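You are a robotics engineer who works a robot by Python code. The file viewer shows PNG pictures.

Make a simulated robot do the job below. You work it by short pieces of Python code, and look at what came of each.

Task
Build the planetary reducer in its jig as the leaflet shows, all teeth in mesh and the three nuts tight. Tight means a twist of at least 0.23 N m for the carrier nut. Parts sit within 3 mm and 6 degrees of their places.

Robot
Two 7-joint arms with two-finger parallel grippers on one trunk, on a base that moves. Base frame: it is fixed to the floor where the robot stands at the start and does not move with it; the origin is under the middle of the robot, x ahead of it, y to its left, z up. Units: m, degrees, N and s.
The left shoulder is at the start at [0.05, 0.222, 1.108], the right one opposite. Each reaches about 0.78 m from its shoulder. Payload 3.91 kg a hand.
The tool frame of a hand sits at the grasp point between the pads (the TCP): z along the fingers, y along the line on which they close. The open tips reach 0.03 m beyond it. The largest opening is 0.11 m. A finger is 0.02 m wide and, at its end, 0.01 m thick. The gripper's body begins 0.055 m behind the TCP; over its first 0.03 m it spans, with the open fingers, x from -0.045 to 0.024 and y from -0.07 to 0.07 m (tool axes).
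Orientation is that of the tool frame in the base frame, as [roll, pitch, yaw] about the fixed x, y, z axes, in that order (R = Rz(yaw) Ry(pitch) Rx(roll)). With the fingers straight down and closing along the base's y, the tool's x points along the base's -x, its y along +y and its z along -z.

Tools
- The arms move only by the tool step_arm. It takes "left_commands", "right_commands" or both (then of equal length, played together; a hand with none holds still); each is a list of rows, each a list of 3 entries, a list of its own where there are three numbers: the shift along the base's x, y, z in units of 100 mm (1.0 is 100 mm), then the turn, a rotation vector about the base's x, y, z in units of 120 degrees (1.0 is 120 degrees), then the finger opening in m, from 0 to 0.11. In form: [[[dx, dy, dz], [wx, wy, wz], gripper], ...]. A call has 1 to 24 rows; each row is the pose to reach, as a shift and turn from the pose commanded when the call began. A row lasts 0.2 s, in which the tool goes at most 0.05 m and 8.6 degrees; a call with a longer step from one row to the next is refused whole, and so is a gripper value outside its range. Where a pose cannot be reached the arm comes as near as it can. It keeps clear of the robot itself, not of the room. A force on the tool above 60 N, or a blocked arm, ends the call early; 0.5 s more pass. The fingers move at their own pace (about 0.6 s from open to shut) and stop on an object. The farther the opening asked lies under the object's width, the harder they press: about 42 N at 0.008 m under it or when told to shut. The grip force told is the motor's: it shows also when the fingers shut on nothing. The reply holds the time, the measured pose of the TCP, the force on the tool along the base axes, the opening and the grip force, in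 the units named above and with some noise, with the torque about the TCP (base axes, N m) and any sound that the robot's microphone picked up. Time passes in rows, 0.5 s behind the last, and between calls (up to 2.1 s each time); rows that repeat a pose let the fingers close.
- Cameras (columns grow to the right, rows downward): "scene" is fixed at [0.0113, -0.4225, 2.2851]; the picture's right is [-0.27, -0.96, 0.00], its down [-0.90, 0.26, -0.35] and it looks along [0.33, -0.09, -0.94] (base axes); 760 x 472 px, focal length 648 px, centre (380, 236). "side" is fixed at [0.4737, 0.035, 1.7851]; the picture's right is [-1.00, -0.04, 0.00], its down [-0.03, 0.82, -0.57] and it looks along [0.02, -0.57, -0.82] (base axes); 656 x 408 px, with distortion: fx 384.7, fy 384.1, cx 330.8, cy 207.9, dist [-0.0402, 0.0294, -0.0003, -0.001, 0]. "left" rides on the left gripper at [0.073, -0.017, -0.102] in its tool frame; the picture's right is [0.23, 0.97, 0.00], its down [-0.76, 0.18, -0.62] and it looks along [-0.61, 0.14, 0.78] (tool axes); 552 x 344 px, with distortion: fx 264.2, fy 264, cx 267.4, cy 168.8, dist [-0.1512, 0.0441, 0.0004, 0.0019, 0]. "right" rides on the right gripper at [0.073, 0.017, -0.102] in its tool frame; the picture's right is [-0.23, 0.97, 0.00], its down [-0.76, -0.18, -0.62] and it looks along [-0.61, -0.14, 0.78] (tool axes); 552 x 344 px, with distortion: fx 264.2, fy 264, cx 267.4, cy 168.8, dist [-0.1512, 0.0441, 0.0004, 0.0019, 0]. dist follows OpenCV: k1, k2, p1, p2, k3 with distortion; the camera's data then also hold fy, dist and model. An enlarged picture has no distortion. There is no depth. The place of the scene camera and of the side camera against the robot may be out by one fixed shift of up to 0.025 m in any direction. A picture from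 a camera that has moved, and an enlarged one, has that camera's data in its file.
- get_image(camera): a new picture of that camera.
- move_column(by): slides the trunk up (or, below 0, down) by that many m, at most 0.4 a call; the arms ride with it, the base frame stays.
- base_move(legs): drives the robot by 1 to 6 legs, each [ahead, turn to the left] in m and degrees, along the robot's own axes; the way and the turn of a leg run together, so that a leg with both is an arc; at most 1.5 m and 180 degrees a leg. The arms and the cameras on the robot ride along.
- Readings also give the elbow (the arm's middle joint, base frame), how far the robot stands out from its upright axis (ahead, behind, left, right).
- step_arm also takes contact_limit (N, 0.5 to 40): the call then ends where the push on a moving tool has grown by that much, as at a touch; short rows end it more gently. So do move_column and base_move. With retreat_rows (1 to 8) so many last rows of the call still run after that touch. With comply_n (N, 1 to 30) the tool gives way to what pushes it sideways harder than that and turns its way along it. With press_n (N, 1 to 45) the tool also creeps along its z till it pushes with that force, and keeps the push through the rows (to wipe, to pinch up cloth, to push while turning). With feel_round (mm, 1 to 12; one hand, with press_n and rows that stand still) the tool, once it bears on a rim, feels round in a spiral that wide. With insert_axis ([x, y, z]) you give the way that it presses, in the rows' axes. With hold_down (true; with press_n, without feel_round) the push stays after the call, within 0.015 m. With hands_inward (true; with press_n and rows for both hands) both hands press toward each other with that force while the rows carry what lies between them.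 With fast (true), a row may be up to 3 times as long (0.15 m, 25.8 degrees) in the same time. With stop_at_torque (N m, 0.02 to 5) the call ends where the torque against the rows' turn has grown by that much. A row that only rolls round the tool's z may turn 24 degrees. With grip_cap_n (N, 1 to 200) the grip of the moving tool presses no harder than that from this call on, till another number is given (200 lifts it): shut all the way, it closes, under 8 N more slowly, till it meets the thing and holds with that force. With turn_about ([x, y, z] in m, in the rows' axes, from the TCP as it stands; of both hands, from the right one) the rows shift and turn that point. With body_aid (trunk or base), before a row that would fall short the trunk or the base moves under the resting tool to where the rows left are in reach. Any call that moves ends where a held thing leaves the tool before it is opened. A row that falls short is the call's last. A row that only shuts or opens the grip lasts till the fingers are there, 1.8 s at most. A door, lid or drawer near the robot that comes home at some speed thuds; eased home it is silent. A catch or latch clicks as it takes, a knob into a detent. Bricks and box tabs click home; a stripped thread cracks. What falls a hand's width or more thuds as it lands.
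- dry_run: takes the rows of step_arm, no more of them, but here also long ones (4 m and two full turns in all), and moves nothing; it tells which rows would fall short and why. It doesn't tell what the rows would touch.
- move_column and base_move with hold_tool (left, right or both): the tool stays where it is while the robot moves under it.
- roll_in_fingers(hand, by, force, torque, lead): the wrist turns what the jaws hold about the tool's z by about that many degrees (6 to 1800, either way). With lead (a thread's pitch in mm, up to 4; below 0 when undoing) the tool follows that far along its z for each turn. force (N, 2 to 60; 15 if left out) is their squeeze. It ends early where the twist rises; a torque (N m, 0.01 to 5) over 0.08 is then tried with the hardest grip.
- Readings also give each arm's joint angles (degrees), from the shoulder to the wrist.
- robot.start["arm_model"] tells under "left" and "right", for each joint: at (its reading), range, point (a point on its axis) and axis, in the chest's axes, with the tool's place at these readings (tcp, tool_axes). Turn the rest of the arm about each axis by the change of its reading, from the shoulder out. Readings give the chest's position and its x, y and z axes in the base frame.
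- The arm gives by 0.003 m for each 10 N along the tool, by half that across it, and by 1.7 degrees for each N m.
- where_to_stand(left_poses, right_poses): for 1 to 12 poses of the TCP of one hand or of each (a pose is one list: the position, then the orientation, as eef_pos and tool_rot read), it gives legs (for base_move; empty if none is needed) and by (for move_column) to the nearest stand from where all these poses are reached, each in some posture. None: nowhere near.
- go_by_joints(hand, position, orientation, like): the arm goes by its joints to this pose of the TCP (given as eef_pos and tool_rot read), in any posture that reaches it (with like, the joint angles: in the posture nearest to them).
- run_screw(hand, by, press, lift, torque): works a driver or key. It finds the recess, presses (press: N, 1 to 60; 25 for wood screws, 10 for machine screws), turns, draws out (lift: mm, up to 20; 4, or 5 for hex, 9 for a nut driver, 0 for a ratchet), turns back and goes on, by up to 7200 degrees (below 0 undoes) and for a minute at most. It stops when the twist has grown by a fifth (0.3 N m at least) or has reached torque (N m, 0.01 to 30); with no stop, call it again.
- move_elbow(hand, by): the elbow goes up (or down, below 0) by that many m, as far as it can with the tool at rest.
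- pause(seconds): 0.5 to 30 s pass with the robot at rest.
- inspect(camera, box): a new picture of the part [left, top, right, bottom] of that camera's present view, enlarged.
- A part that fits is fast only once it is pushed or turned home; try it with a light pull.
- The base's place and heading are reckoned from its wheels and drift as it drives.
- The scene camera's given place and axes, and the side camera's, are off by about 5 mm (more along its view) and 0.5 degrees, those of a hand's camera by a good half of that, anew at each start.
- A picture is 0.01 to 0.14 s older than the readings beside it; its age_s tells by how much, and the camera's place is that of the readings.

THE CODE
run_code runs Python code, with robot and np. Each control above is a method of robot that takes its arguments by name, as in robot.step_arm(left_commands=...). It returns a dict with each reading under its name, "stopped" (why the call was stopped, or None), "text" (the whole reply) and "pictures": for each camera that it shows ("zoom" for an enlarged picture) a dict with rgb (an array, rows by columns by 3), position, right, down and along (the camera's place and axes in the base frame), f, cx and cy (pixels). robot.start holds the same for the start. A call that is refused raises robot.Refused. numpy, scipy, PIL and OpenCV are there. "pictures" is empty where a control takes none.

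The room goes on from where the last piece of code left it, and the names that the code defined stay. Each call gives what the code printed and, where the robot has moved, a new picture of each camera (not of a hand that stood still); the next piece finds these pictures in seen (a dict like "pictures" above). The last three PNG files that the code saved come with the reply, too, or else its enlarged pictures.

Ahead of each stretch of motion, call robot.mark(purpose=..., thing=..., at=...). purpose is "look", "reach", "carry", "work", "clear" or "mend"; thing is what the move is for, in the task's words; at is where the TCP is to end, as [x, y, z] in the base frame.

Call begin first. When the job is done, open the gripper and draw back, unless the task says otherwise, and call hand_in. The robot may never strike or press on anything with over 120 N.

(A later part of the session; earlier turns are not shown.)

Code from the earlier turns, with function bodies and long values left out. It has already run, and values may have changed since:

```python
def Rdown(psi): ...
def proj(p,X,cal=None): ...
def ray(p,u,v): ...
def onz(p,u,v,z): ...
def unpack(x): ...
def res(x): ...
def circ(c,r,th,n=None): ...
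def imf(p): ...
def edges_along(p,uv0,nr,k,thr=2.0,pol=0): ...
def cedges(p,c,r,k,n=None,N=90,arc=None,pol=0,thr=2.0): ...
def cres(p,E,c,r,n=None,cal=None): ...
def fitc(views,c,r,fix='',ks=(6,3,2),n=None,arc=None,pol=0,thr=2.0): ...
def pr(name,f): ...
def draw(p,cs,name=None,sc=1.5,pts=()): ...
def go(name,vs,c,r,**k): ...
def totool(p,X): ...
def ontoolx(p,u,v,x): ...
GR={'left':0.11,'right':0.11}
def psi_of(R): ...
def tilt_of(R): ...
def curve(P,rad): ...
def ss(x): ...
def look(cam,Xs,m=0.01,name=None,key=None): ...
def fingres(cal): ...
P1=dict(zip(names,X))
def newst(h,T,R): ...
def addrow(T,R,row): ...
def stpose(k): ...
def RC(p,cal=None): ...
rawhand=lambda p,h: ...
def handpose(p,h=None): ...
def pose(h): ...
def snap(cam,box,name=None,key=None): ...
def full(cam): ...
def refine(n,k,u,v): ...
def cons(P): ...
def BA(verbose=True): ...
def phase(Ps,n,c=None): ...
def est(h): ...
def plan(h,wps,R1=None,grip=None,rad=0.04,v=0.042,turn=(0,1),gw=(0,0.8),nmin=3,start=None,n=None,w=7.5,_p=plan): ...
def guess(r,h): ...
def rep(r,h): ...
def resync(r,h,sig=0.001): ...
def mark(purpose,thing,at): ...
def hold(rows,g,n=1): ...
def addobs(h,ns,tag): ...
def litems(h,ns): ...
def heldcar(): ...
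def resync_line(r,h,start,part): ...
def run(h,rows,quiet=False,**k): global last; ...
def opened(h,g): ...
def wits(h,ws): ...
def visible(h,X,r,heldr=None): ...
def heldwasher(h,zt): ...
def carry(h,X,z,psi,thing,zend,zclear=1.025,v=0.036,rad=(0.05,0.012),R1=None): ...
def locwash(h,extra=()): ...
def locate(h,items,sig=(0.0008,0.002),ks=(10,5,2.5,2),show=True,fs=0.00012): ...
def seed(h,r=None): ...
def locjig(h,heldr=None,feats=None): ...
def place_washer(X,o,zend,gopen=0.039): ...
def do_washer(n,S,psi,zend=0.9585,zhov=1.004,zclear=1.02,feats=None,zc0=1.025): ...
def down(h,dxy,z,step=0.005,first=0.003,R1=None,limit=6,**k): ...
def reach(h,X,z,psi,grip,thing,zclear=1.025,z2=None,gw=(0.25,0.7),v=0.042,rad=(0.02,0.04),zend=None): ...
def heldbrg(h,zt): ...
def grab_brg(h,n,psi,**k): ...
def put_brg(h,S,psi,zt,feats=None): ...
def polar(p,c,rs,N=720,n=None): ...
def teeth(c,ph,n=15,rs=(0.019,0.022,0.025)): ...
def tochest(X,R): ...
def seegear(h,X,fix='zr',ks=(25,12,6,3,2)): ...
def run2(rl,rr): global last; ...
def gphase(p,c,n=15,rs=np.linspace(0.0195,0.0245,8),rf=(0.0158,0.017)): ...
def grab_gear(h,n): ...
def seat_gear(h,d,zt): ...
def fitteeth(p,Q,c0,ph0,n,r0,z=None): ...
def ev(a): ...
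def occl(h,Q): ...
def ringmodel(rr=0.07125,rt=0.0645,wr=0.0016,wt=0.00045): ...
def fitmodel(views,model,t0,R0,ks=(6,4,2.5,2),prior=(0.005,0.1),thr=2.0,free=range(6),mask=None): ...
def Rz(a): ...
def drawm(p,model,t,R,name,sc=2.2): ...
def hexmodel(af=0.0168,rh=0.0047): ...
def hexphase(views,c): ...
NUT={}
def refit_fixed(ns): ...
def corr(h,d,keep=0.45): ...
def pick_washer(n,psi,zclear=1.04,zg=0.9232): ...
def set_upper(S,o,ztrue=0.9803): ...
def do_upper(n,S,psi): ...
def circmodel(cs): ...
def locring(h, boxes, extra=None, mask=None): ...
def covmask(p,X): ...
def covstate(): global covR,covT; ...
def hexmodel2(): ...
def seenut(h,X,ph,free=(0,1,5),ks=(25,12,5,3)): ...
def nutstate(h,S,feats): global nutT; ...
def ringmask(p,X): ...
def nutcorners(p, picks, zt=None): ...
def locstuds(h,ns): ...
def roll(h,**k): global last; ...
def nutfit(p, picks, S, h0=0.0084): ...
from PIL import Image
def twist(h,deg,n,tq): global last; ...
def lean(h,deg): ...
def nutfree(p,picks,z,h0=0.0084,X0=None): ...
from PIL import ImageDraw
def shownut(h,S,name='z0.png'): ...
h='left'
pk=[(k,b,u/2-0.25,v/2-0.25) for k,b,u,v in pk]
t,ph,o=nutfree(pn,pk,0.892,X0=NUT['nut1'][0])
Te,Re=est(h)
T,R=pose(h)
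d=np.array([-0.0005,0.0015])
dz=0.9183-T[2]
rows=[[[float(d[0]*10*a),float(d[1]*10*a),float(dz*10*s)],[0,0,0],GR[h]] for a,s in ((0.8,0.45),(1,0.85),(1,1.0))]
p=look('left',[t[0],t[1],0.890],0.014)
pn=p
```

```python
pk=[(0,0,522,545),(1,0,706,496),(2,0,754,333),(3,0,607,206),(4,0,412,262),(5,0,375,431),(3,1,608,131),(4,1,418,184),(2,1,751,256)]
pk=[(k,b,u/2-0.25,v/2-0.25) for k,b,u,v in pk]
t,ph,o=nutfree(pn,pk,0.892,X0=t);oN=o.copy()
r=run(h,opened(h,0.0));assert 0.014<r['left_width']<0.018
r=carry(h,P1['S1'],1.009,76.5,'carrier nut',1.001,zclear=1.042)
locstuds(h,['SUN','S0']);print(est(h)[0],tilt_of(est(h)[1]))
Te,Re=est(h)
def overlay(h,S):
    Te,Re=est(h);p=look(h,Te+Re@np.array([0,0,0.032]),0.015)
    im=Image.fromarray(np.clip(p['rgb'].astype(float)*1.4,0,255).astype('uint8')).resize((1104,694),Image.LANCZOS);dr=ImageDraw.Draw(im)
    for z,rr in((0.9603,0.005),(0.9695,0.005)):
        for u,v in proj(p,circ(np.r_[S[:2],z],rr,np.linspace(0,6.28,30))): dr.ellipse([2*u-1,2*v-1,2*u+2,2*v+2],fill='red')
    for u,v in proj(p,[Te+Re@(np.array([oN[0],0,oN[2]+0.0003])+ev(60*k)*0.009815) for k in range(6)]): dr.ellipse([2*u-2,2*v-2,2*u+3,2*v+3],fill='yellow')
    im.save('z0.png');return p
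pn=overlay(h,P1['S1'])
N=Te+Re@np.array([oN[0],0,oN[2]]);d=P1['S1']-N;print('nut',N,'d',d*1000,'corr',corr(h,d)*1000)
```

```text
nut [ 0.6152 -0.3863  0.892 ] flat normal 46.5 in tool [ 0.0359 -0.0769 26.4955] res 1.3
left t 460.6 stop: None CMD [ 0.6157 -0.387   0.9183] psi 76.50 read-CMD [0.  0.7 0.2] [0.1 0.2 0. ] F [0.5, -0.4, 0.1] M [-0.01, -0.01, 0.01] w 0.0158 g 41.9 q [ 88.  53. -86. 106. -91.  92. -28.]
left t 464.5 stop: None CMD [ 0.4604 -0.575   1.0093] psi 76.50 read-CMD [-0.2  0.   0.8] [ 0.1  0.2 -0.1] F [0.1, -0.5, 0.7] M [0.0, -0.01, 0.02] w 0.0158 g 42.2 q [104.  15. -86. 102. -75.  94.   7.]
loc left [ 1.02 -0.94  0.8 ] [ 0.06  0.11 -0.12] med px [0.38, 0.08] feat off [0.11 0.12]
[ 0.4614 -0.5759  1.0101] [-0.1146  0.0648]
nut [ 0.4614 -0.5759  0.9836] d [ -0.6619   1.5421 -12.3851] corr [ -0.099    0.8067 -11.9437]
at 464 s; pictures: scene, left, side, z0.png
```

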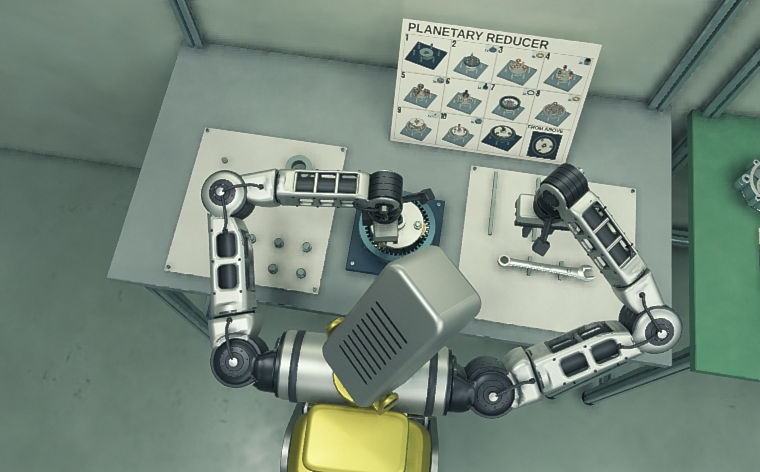

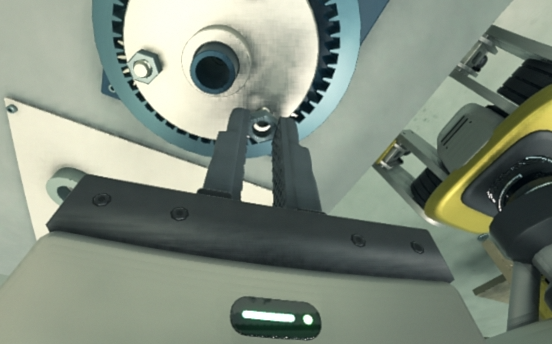

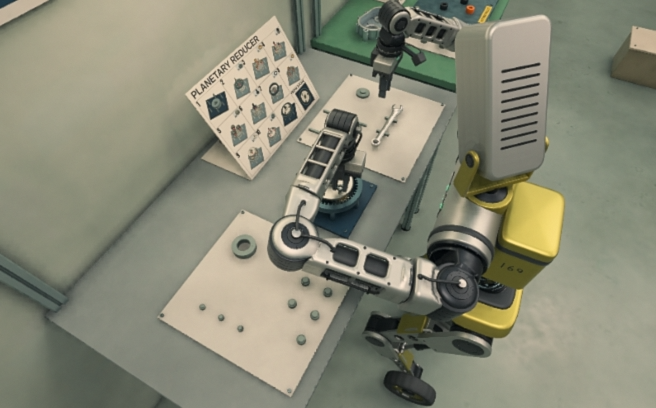

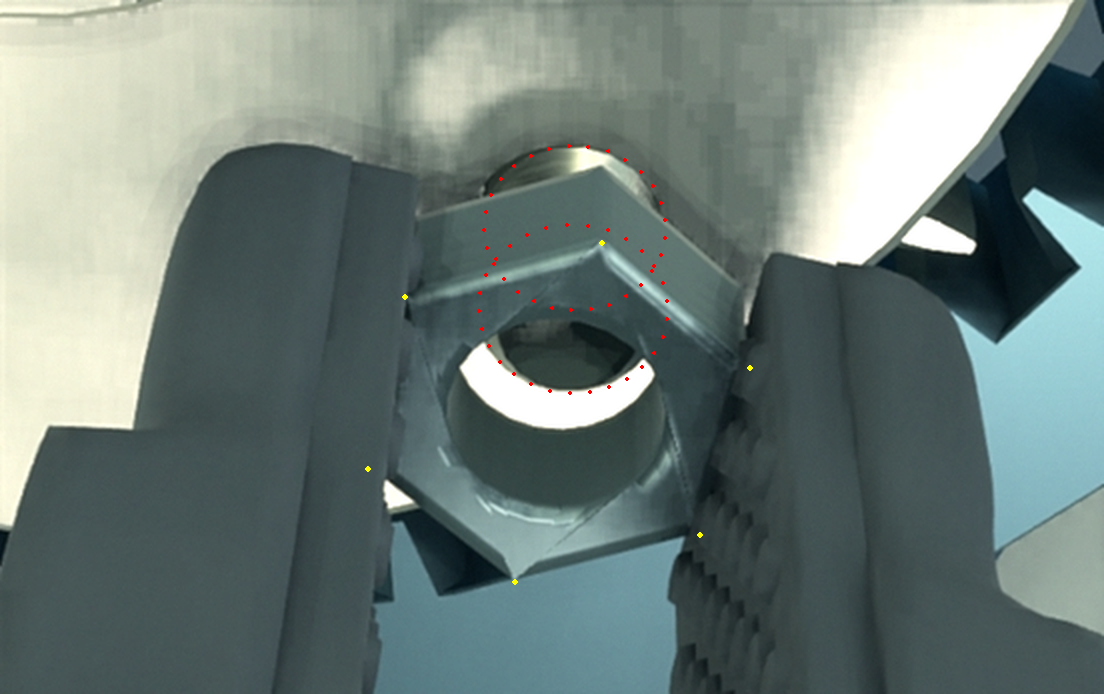

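```python
r=down(h,[-0.00045,0.0013],0.9985,step=0.003,first=0.002,limit=4)
locstuds(h,['SUN','S0']);Te,Re=est(h);print(Te)
pn=shownut(h,P1['S1']+[0,0,0.003])
```

```text
left t 465.7 stop: stopped in row 4 (left hand): the force on the tool changed by as much as was asked; the commanded pose now lies on the row's line, as far along as the tool got CMD [ 0.46   -0.5737  1.0047] psi 76.50 read-CMD [0.1 0.3 0. ] [0.1 0.2 0. ] F [-1.3, 0.1, 0.3] M [0.03, 0.03, 0.0] w 0.0158 g 41.7 q [103.  16. -87. 103. -76.  94.   7.]
   > stopped in row 4 (left hand): the force on the tool changed by as much as was asked; the commanded pose now lies on the row's line, as far along as the tool got
loc left [ 1.44 -0.78 -1.24] [ 0.02  0.16 -0.07] med px [0.43, 0.09] feat off [0.1  0.11]
[ 0.4614 -0.5745  1.0034]
at 466 s; pictures: scene, left, side, z0.png
```

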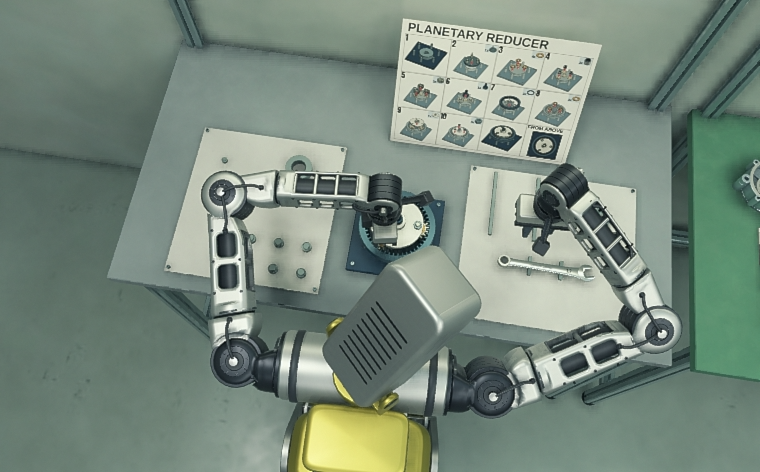

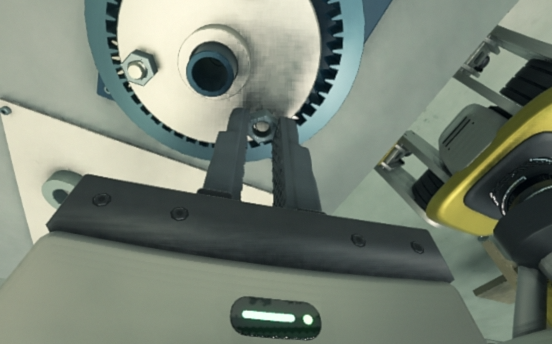

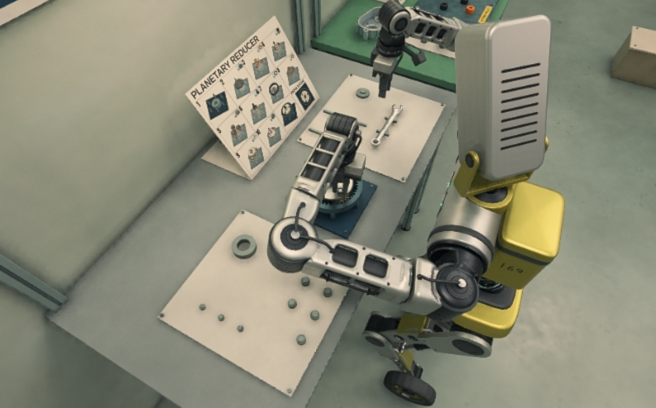

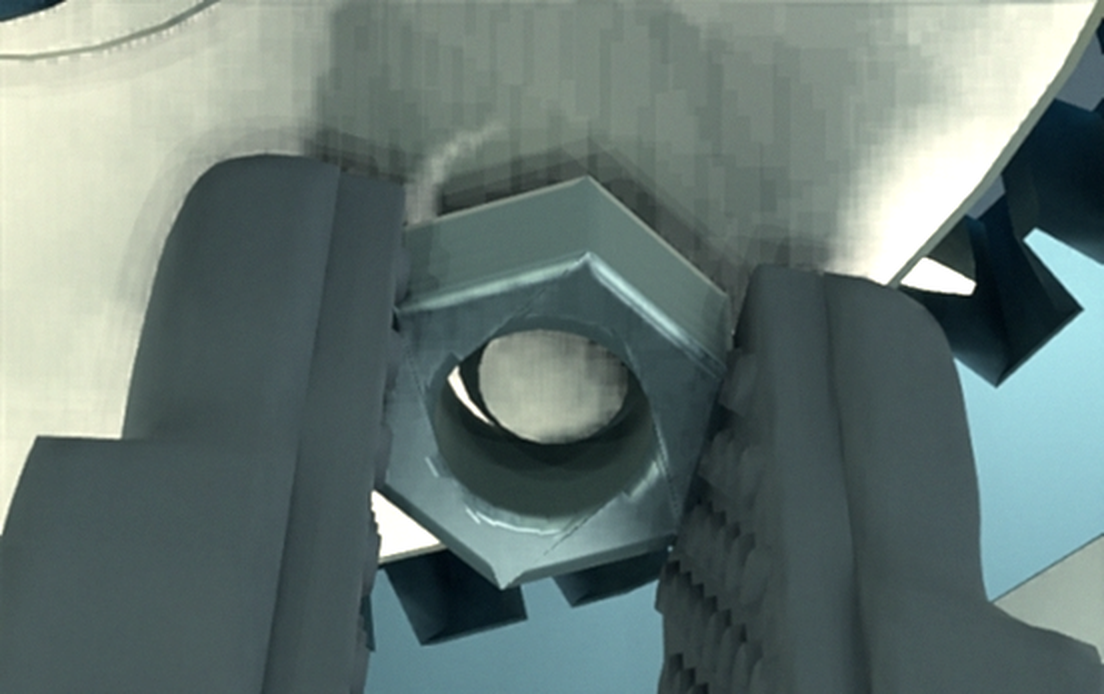

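```python
r=down(h,[-0.0008,0.0002],0.9990,step=0.002,first=0.0005,limit=5)
locstuds(h,['SUN','S0']);Te,Re=est(h);print(Te)
pn=shownut(h,P1['S1']+[0,0,0.003])
```

```text
left t 466.8 stop: None CMD [ 0.4592 -0.5735  0.999 ] psi 76.50 read-CMD [1.  0.1 2.1] [0.1 0.1 0. ] F [0.5, 0.5, 3.5] M [0.03, 0.04, 0.01] w 0.0158 g 42.3 q [103.  16. -87. 103. -76.  94.   7.]
loc left [ 1.94 -0.98  1.94] [ 0.01  0.05 -0.06] med px [0.37, 0.08] feat off [0.09 0.1 ]
[ 0.4611 -0.5745  1.0009]
at 467 s; pictures: scene, left, side, z0.png
```

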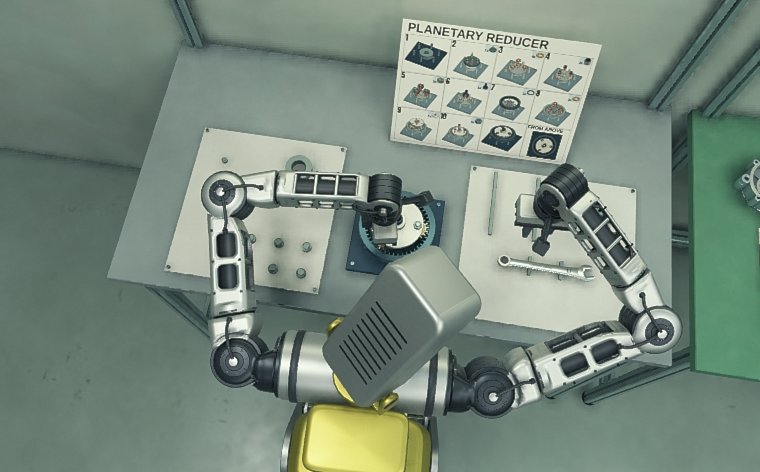

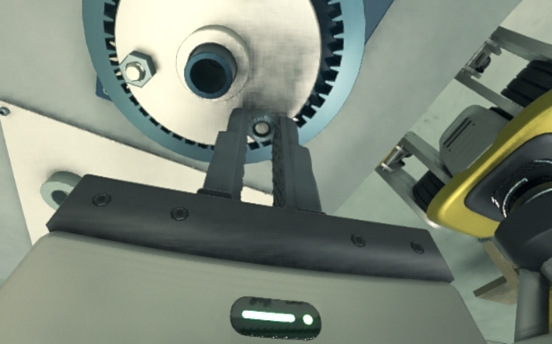

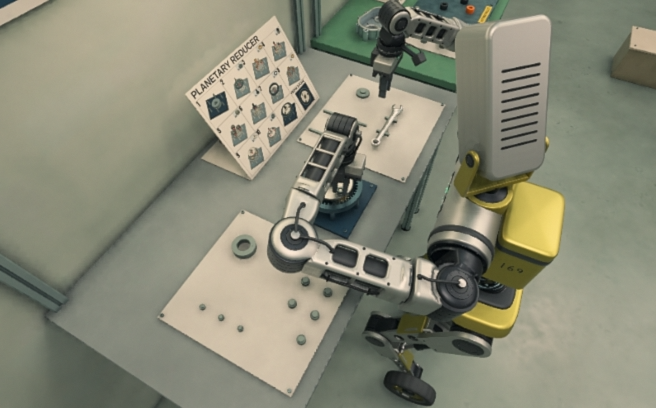

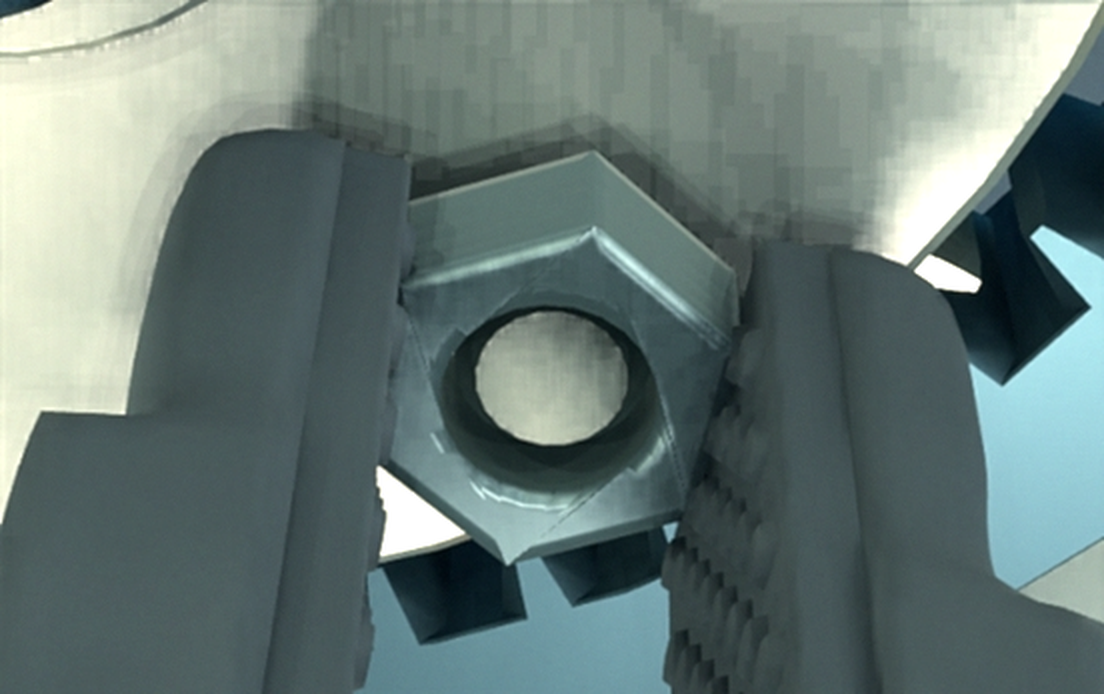

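```python
mark('work','carrier nut',[0.4607,-0.5744,0.995])
r=roll('left',by=1200,force=20,torque=0.32,lead=1.2)
locstuds(h,['SUN','S1']);Te,Re=est(h);print(Te,psi_of(Re),tilt_of(Re))
pn=shownut('left',P1['S1'])
```

```text
left t 531.1 stop: None CMD [ 0.4586 -0.5748  0.9967] psi -43.30 read-CMD [0. 0. 0.] [0. 0. 0.] F [0.3, 1.7, -0.5] M [0.0, 0.01, 0.03] w 0.0265 g 0.0 q [  91.   14.  -75.  104.  -86.  105. -110.]
   > fingers rolled: 1200.0
   > strokes: 8
loc left [0.3  1.38 1.09] [ 0.04 -0.04 -0.12] med px [0.2, 0.11] feat off [0.17 0.18]
[ 0.4589 -0.5735  0.9978] -43.416722294197214 [0.8873 0.0283]
at 531 s; pictures: scene, left, side, z0.png
```

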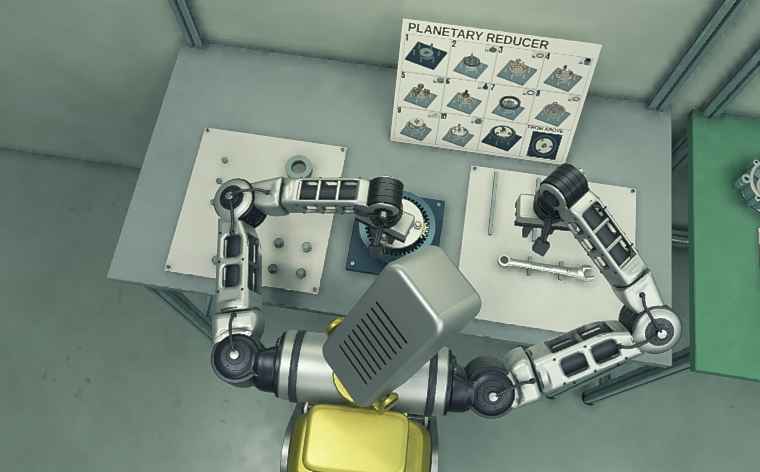

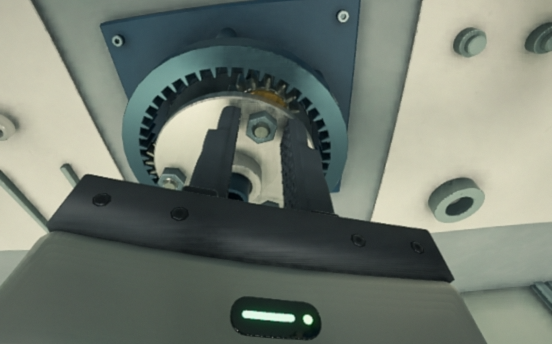

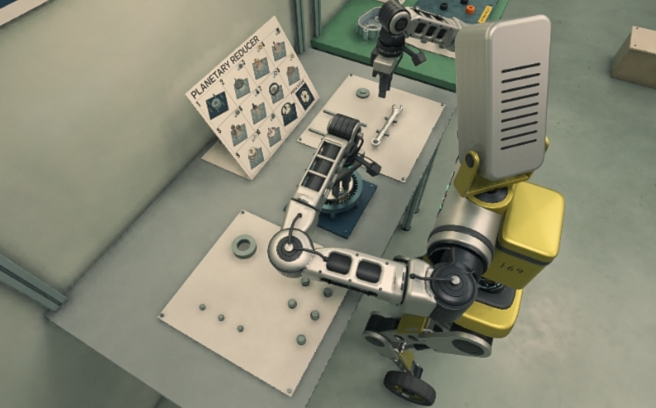

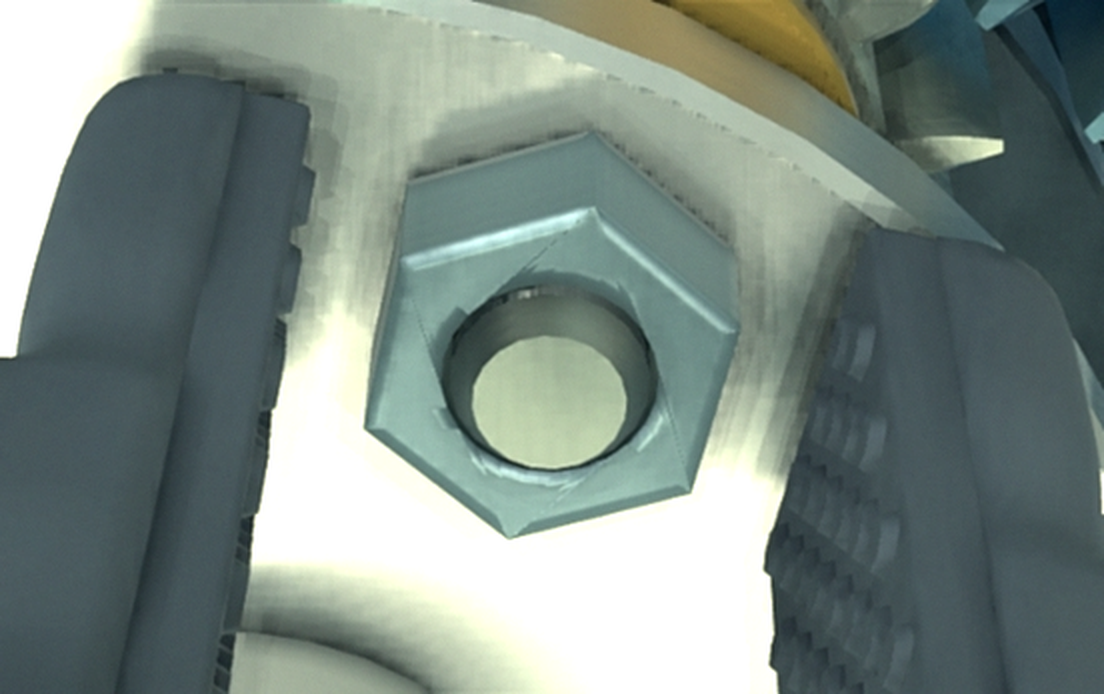

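```python
r=roll('left',by=480,force=20,torque=0.32,lead=1.2)
locstuds(h,['SUN','S1']);Te,Re=est(h);print(Te,psi_of(Re),tilt_of(Re))
pn=shownut('left',P1['S1'])
```

```text
left t 564.0 stop: the twist at the wrist rose to the torque asked for CMD [ 0.4588 -0.5746  0.9954] psi -72.59 read-CMD [0. 0. 0.] [0. 0. 0.] F [0.1, 0.1, 0.1] M [0.02, -0.01, 0.0] w 0.0273 g 0.1 q [  90.   14.  -74.  104.  -86.  105. -139.]
   > fingers rolled: 386.0
   > strokes: 4
   > stopped: the twist at the wrist rose to the torque asked for
loc left [0.97 1.46 0.91] [ 0.02 -0.09 -0.17] med px [0.23, 0.13] feat off [0.24 0.25]
[ 0.4597 -0.5732  0.9963] -72.75850409872348 [ 0.7907 -0.2157]
at 564 s; pictures: scene, left, side, z0.png
```

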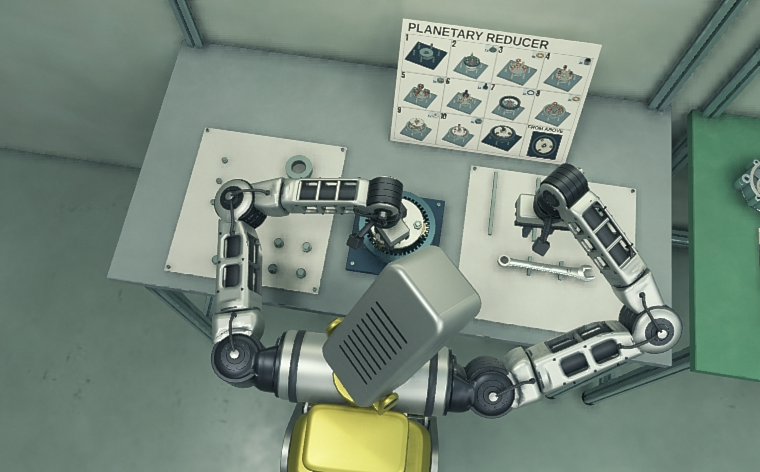

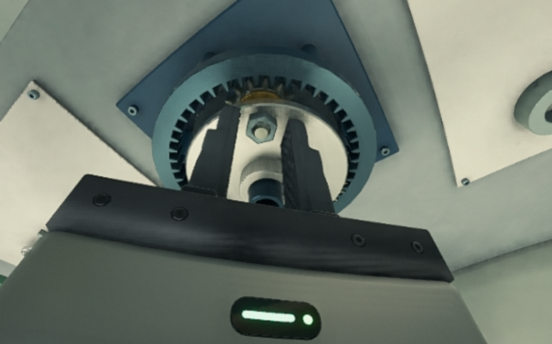

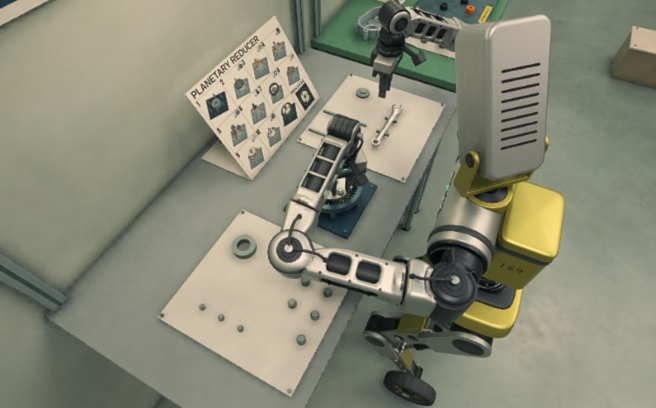

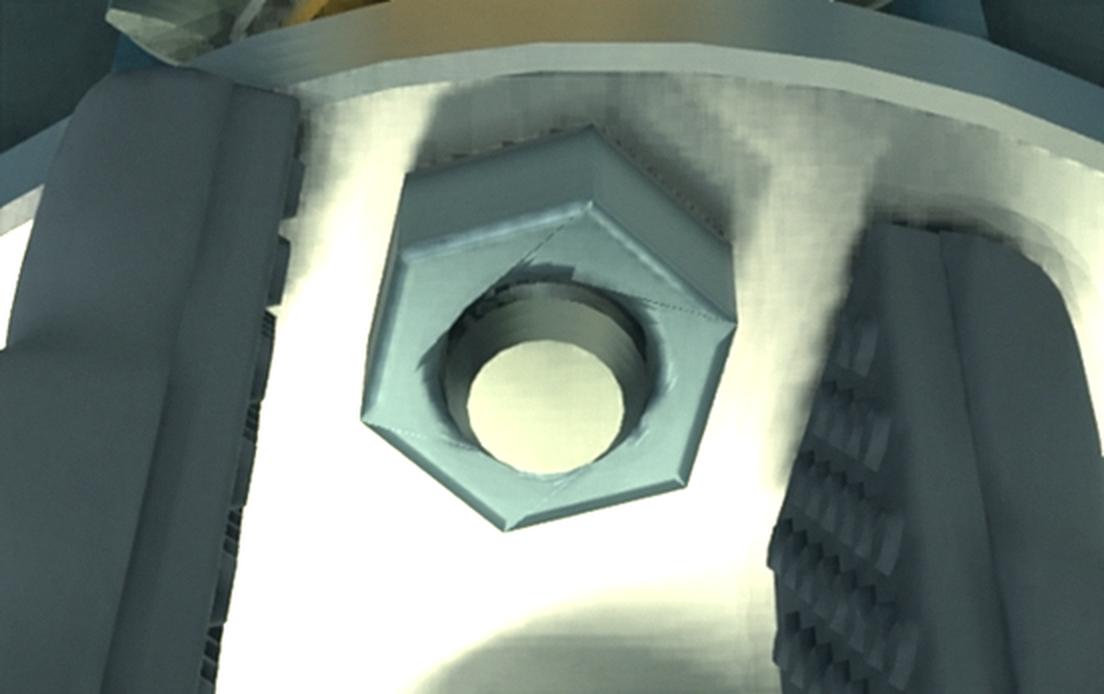

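```python
pk=[(0,0,592,201),(0,1,594,124),(-1,0,737,325),(-1,1,732,243),(-2,0,685,488),(-3,0,506,532),(-4,0,360,420),(-5,0,400,255),(-5,1,404,176)]
pk=[(k,b,u/2-0.25,v/2-0.25) for k,b,u,v in pk]
x=nutfit(pn,pk,P1['S1']);print(proj(pn,P1['S1'])*2)
print('flat normal', (x[1]+30)%60, 'finger axis',(psi_of(Re)+90)%60)
T,R=pose(h);PARK_L=np.array([0.573,-0.295,1.10])
rw=plan(h,[[T[0],T[1],1.075],PARK_L],Rdown(-22.5),grip=GR[h],rad=0.035,v=0.042,turn=(0.3,0.95))
print(len(rw),robot.dry_run(left_commands=rw)['text'][:200])
```

```text
nut top 0.9684 corner angle 106.8 [-0.18 -0.08] [0.7 1.1 0.7 1.7 0.6 1.4 0.1 2.6 1.6 1.1 0.5 0.1 0.4 0.2 0.7 1.9 0.4 1.3 1.8 0.8]
[[550.5736 407.3225]]
flat normal 16.76041085025514 finger axis 17.241495901276522
16 every row is in reach
at 564 s; pictures: scene, side
```

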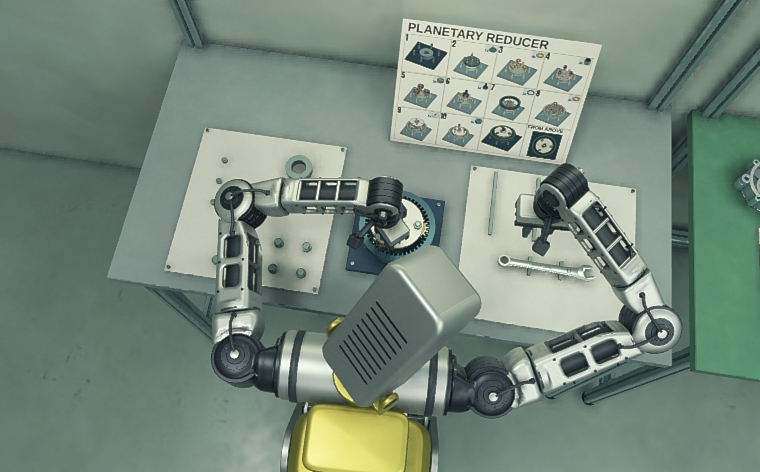

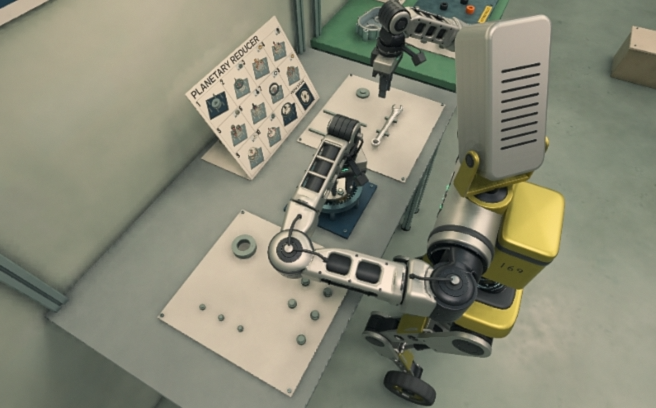

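```python
mark('work','carrier nut',[0.4607,-0.5744,0.996])
sh=[0.006,-0.008,0]
rows=[[sh,[0,0,-0.4/120],0.0],[sh,[0,0,-0.4/120],0.0],[sh,[0,0,-0.4/120],0.0],[sh,[0,0,-0.9/120],0.0],[sh,[0,0,-1.4/120],0.0],[sh,[0,0,-1.4/120],0.0],[sh,[0,0,-1.4/120],0.0]]
r=run(h,rows)
print(r['text'][:330])
```

```text
left t 565.5 stop: None CMD [ 0.4594 -0.5754  0.9954] psi -73.99 read-CMD [-0.4  0.8 -0.1] [0.1 0.1 0.3] F [-2.1, 0.5, -0.3] M [-0.01, 0.22, 0.16] w 0.0159 g 42.4 q [  94.   14.  -78.  104.  -83.  102. -141.]
clock: 565.5
left_eef_pos: [0.4594, -0.5752, 0.9945]
left_tool_rot: [179.5, 0.3, 106.3]
left_ft_force: [-2.1, 0.5, -0.3]
left_mean force: [-2.78, 0.17, 0.2]
left_wrist_torque: [-0.01, 0.22, 0.16]
left_width: 0.0159
left_gripper_force: 42.4
left_joint angles: [94.4, 14.3, -78.2, 103.6, -83.3, 101.6, -140.9]
left_elbow: [0.5498, -
at 566 s; pictures: scene, left, side
```

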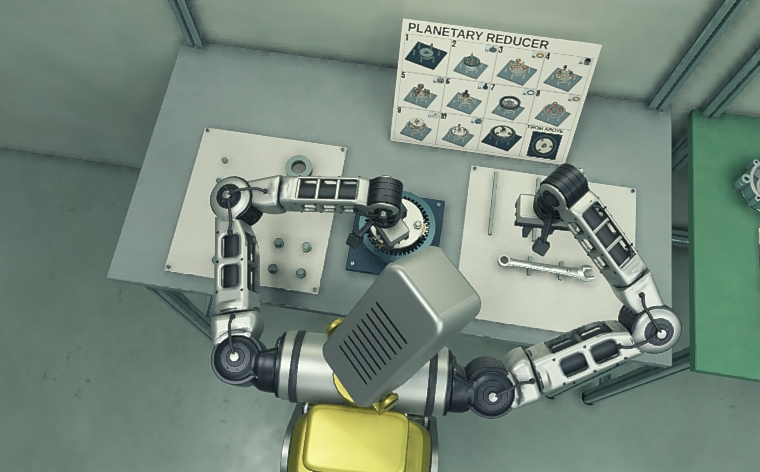

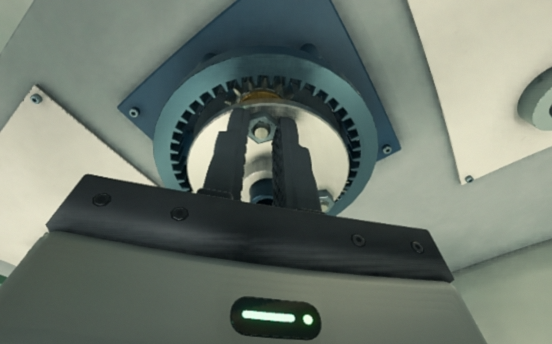

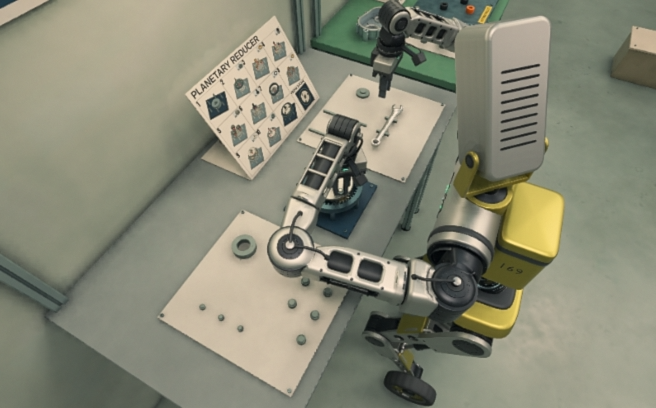

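```python
r=lean(h,0.6)
```

```text
left t 566.4 stop: None CMD [ 0.4594 -0.5754  0.9954] psi -74.59 read-CMD [-0.1  1.1 -0.6] [0.3 0.2 0.2] F [-2.9, 0.6, -0.7] M [0.0, 0.0, 0.26] w 0.0159 g 41.5 q [  94.   14.  -78.  103.  -83.  102. -142.]
at 566 s; pictures: scene, side
```

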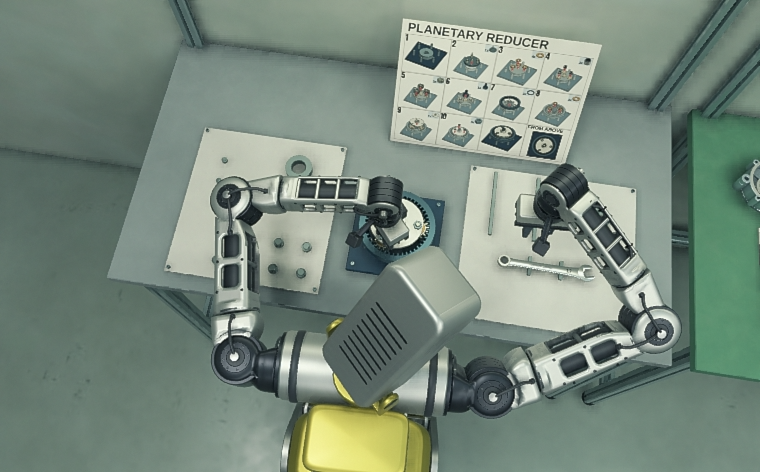

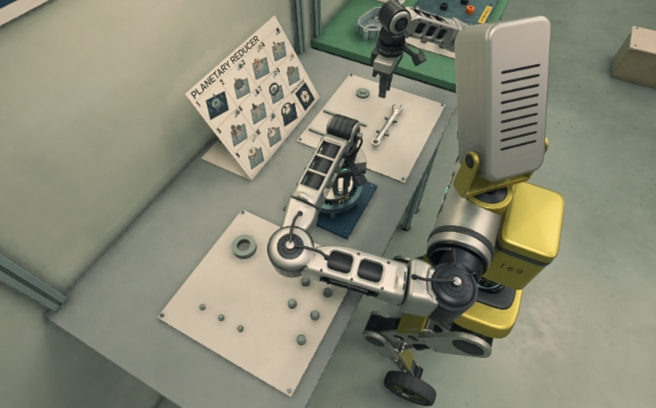

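```python
r=lean(h,0.6)
pn=shownut('left',P1['S1'])
```

```text
left t 567.3 stop: None CMD [ 0.4594 -0.5754  0.9954] psi -75.19 read-CMD [-0.1  0.8 -0.8] [ 0.2 -0.   0.3] F [-0.3, 0.0, 0.8] M [0.05, 0.13, 0.25] w 0.0159 g 41.7 q [  94.   14.  -78.  104.  -84.  102. -142.]
at 567 s; pictures: scene, side, z0.png
```

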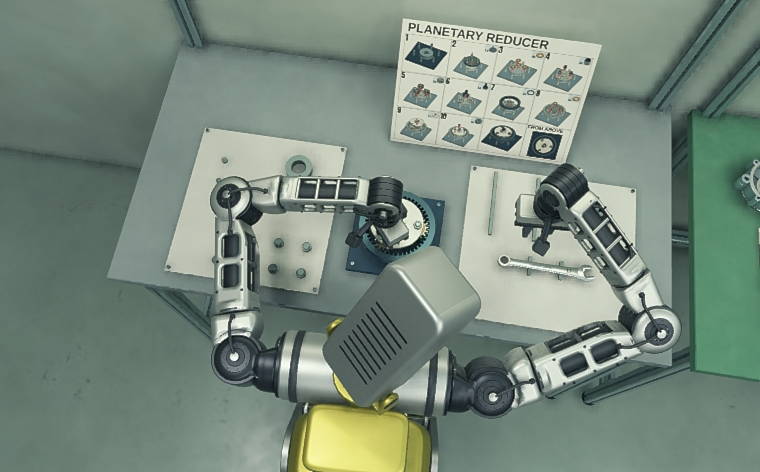

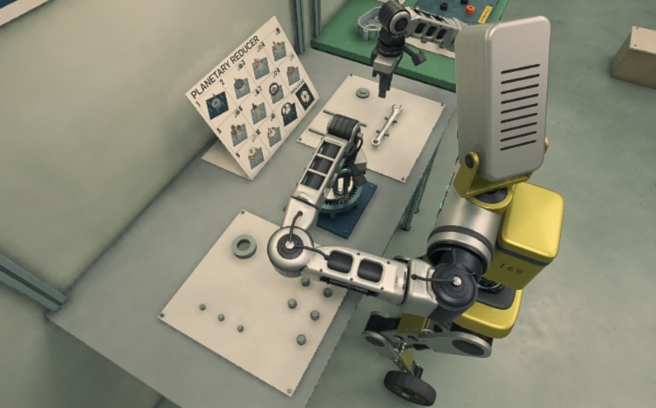

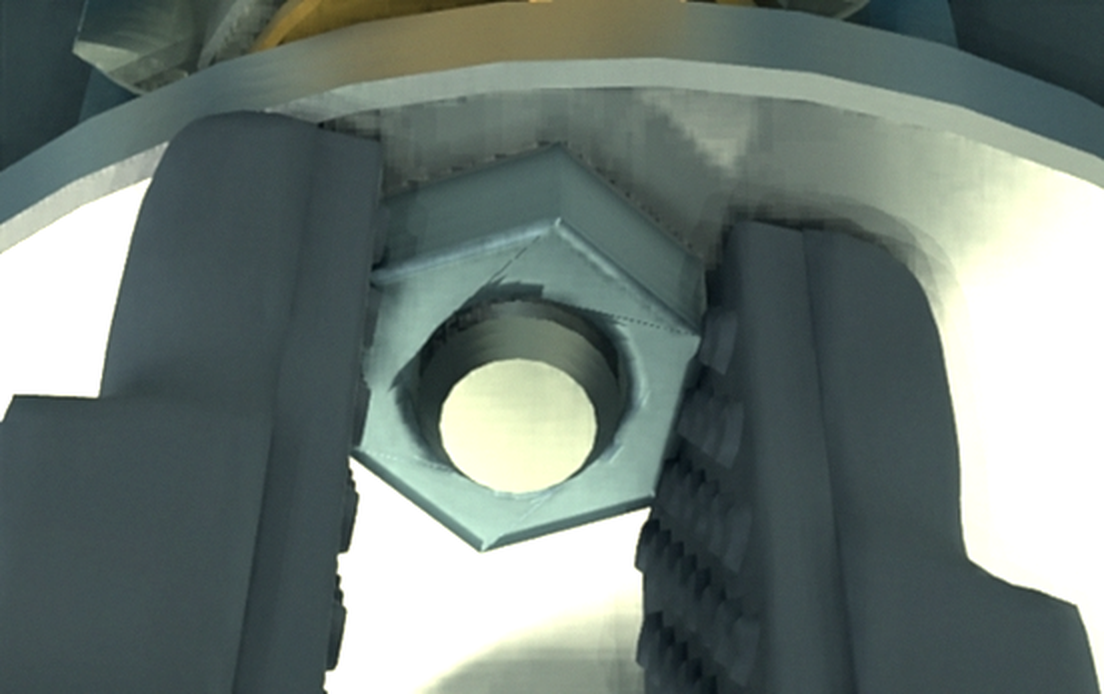

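```python
rows=[[[0,0,0],[0,0,float(-a/120)],0.0] for a in (0.5,1.0,1.5,2.0,2.0,2.0)]
r=run(h,rows)
pn=shownut('left',P1['S1'])
```

```text
left t 568.6 stop: None CMD [ 0.4594 -0.5754  0.9954] psi -77.19 read-CMD [0.  0.9 0. ] [ 0.3 -0.1  0.7] F [-0.2, 2.6, 1.1] M [0.07, -0.02, 0.38] w 0.016 g 42.4 q [  94.   14.  -78.  103.  -84.  102. -144.]
at 569 s; pictures: scene, side, z0.png
```

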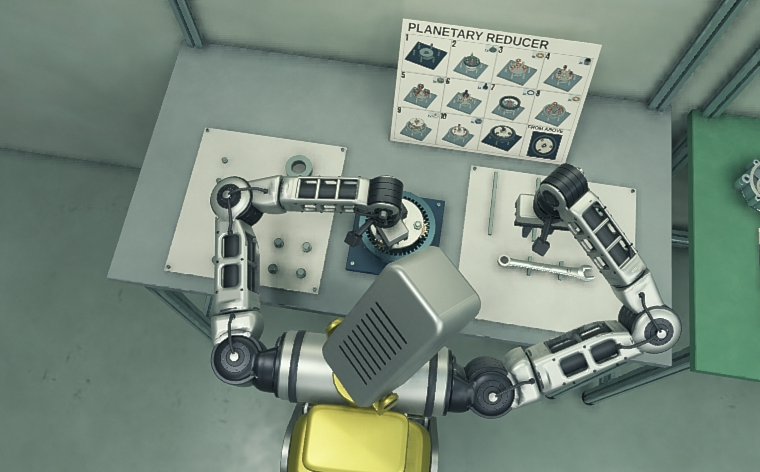

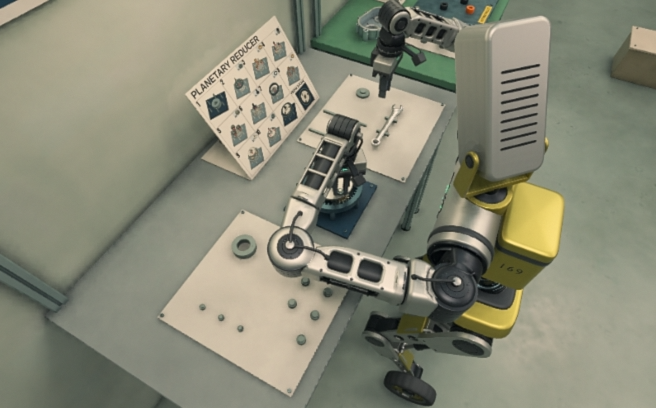

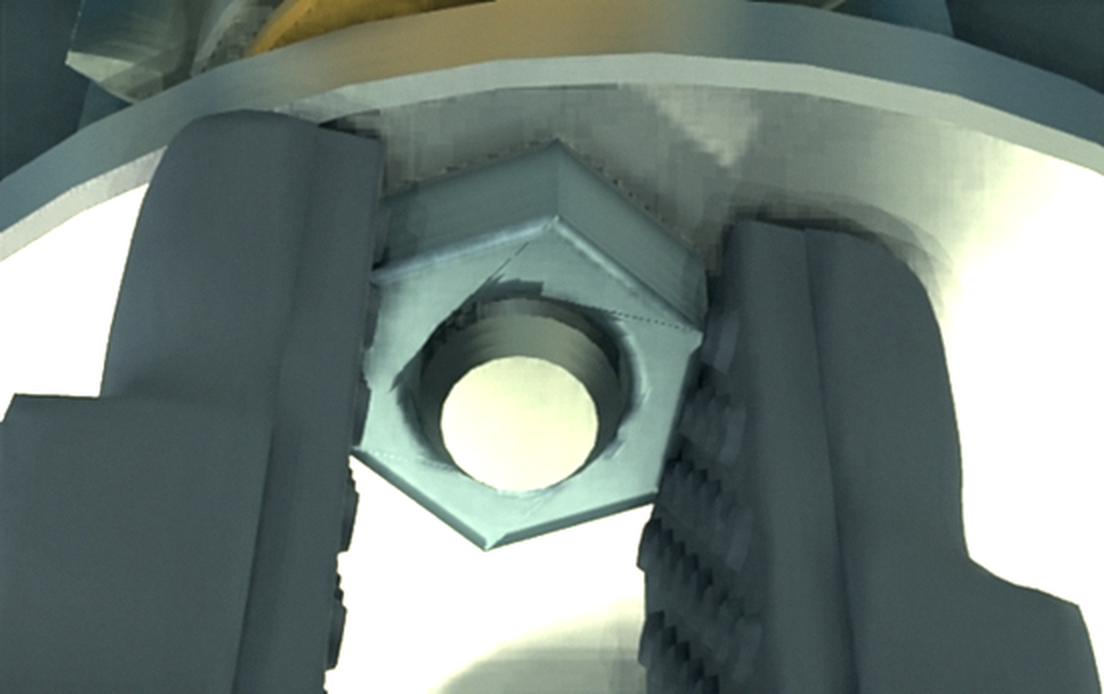

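```python
h='left';T,R=pose(h);S=P1['S0']
mark('reach','carrier nut',[S[0],S[1],0.9955])
c=np.array([S[0]-0.0008,S[1]-0.0013,1.009])
rw=plan(h,[[T[0],T[1],1.034],[c[0],c[1],1.034],c],Rdown(-22.5),grip=0.027,rad=[0.012,0.012],v=0.026,gw=(0,0.01),turn=(0.25,0.9))
rows=opened(h,0.027)+rw
for q in rows: print(np.round(T+np.array(q[0])/10,4),round(q[1][2]*120,1),q[2])
d=robot.dry_run(left_commands=rows)['text'];assert 'every row is in reach' in d,d
r=run(h,rows)
locstuds(h,['SUN','S0']);Te,Re=est(h);print(Te,psi_of(Re),tilt_of(Re),(S-Te)*1000)
pn=shownut('left',S)
```

```text
[ 0.4594 -0.5754  0.9954] 0 0.027
[ 0.4594 -0.5754  0.9965] 0.0 0.027
[ 0.4594 -0.5754  0.9998] 0.0 0.027
[ 0.4594 -0.5754  1.0052] 0.0 0.027
[ 0.4594 -0.5754  1.0125] 0.0 0.027
[ 0.4594 -0.5754  1.0214] 0.7 0.027
[ 0.4628 -0.5772  1.0305] 3.7 0.027
[ 0.4723 -0.582   1.0339] 8.5 0.027
[ 0.4829 -0.5874  1.034 ] 14.6 0.027
[ 0.4937 -0.5929  1.034 ] 21.6 0.027
[ 0.5043 -0.5983  1.034 ] 29.0 0.027
[ 0.5144 -0.6034  1.034 ] 36.3 0.027
[ 0.5234 -0.608   1.0328] 43.0 0.027
[ 0.5282 -0.6104  1.026 ] 48.6 0.027
[ 0.5293 -0.611   1.0188] 52.6 0.027
[ 0.5294 -0.6111  1.0134] 54.6 0.027
[ 0.5294 -0.6111  1.0101] 54.7 0.027
[ 0.5294 -0.6111  1.009 ] 54.7 0.027
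left t 572.7 stop: None CMD [ 0.5294 -0.6111  1.009 ] psi -22.50 read-CMD [-0.5 -1.   1.3] [ 0.1  0.  -0.3] F [-0.8, 0.4, 0.0] M [0.0, -0.01, 0.0] w 0.0273 g 0.1 q [ 100.   10.  -85.   83.  -81.   98. -107.]
loc left [ 0.46 -0.4  -0.04] [ 0.05  0.03 -0.17] med px [0.26, 0.16] feat off [0.03 0.03]
[ 0.5298 -0.6115  1.009 ] -22.67352091014342 [-0.0323  0.0543] [  0.3376   1.6995 -37.6197]
at 573 s; pictures: scene, left, side, z0.png
```

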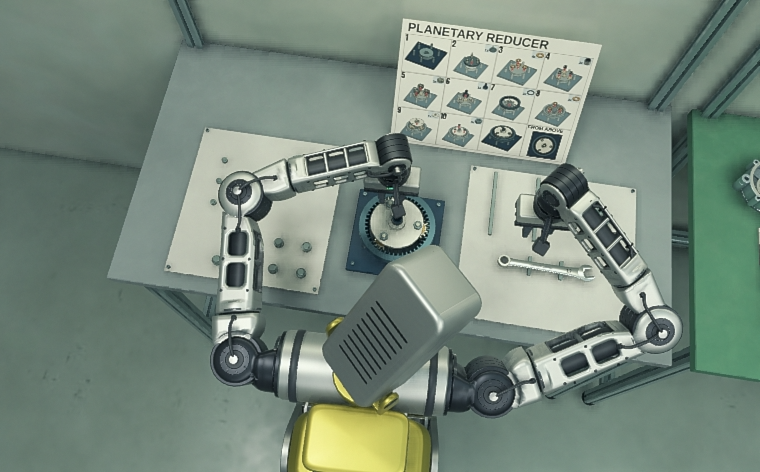

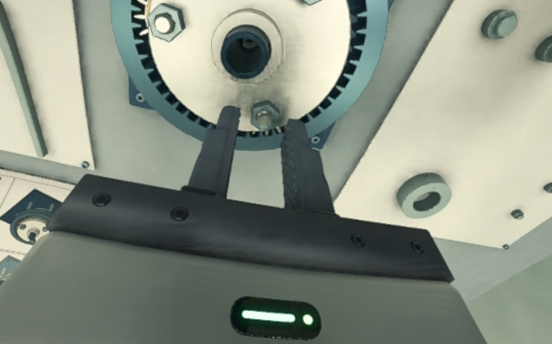

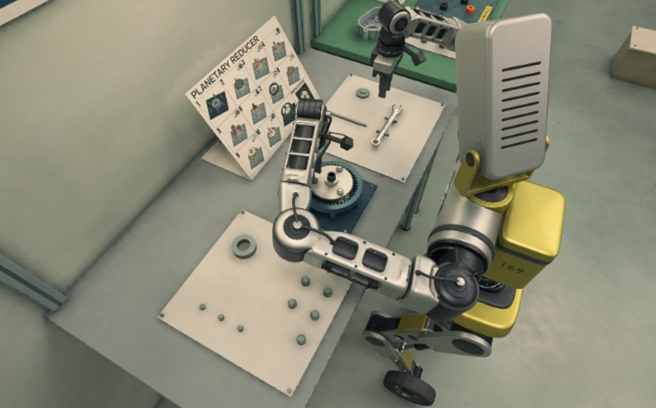

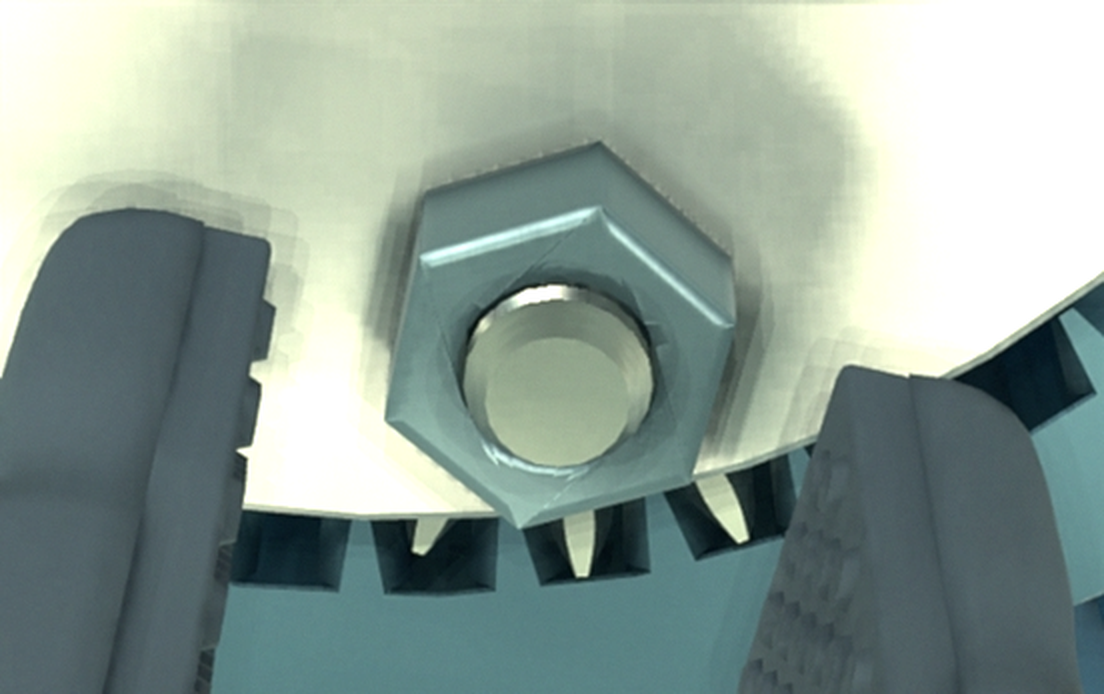

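```python
mark('work','carrier nut',[S[0],S[1],0.9955])
sh=np.array([0.003,0.013,-0.136])
rows=[[list(map(float,sh*[a,a,s])),[0,0,0],0.027] for a,s in ((0.8,0.4),(1,0.8),(1,1),(1,1))]
rows=hold(rows,0.0,1)
rows+=[[rows[-1][0],[0,0,float(-a/120)],0.0] for a in (0.6,1.2,1.8,2.4,3.0,3.0,3.0)]
r=run(h,rows)
pn=shownut('left',S)
```

```text
left t 575.6 stop: None CMD [ 0.5297 -0.6098  0.9954] psi -25.50 read-CMD [-0.7 -0.4  0.6] [0.  0.1 0.8] F [-0.7, -0.4, 0.1] M [0.11, -0.1, 0.37] w 0.0161 g 42.2 q [  98.   11.  -86.   84.  -82.   97. -108.]
at 576 s; pictures: scene, left, side, z0.png
```

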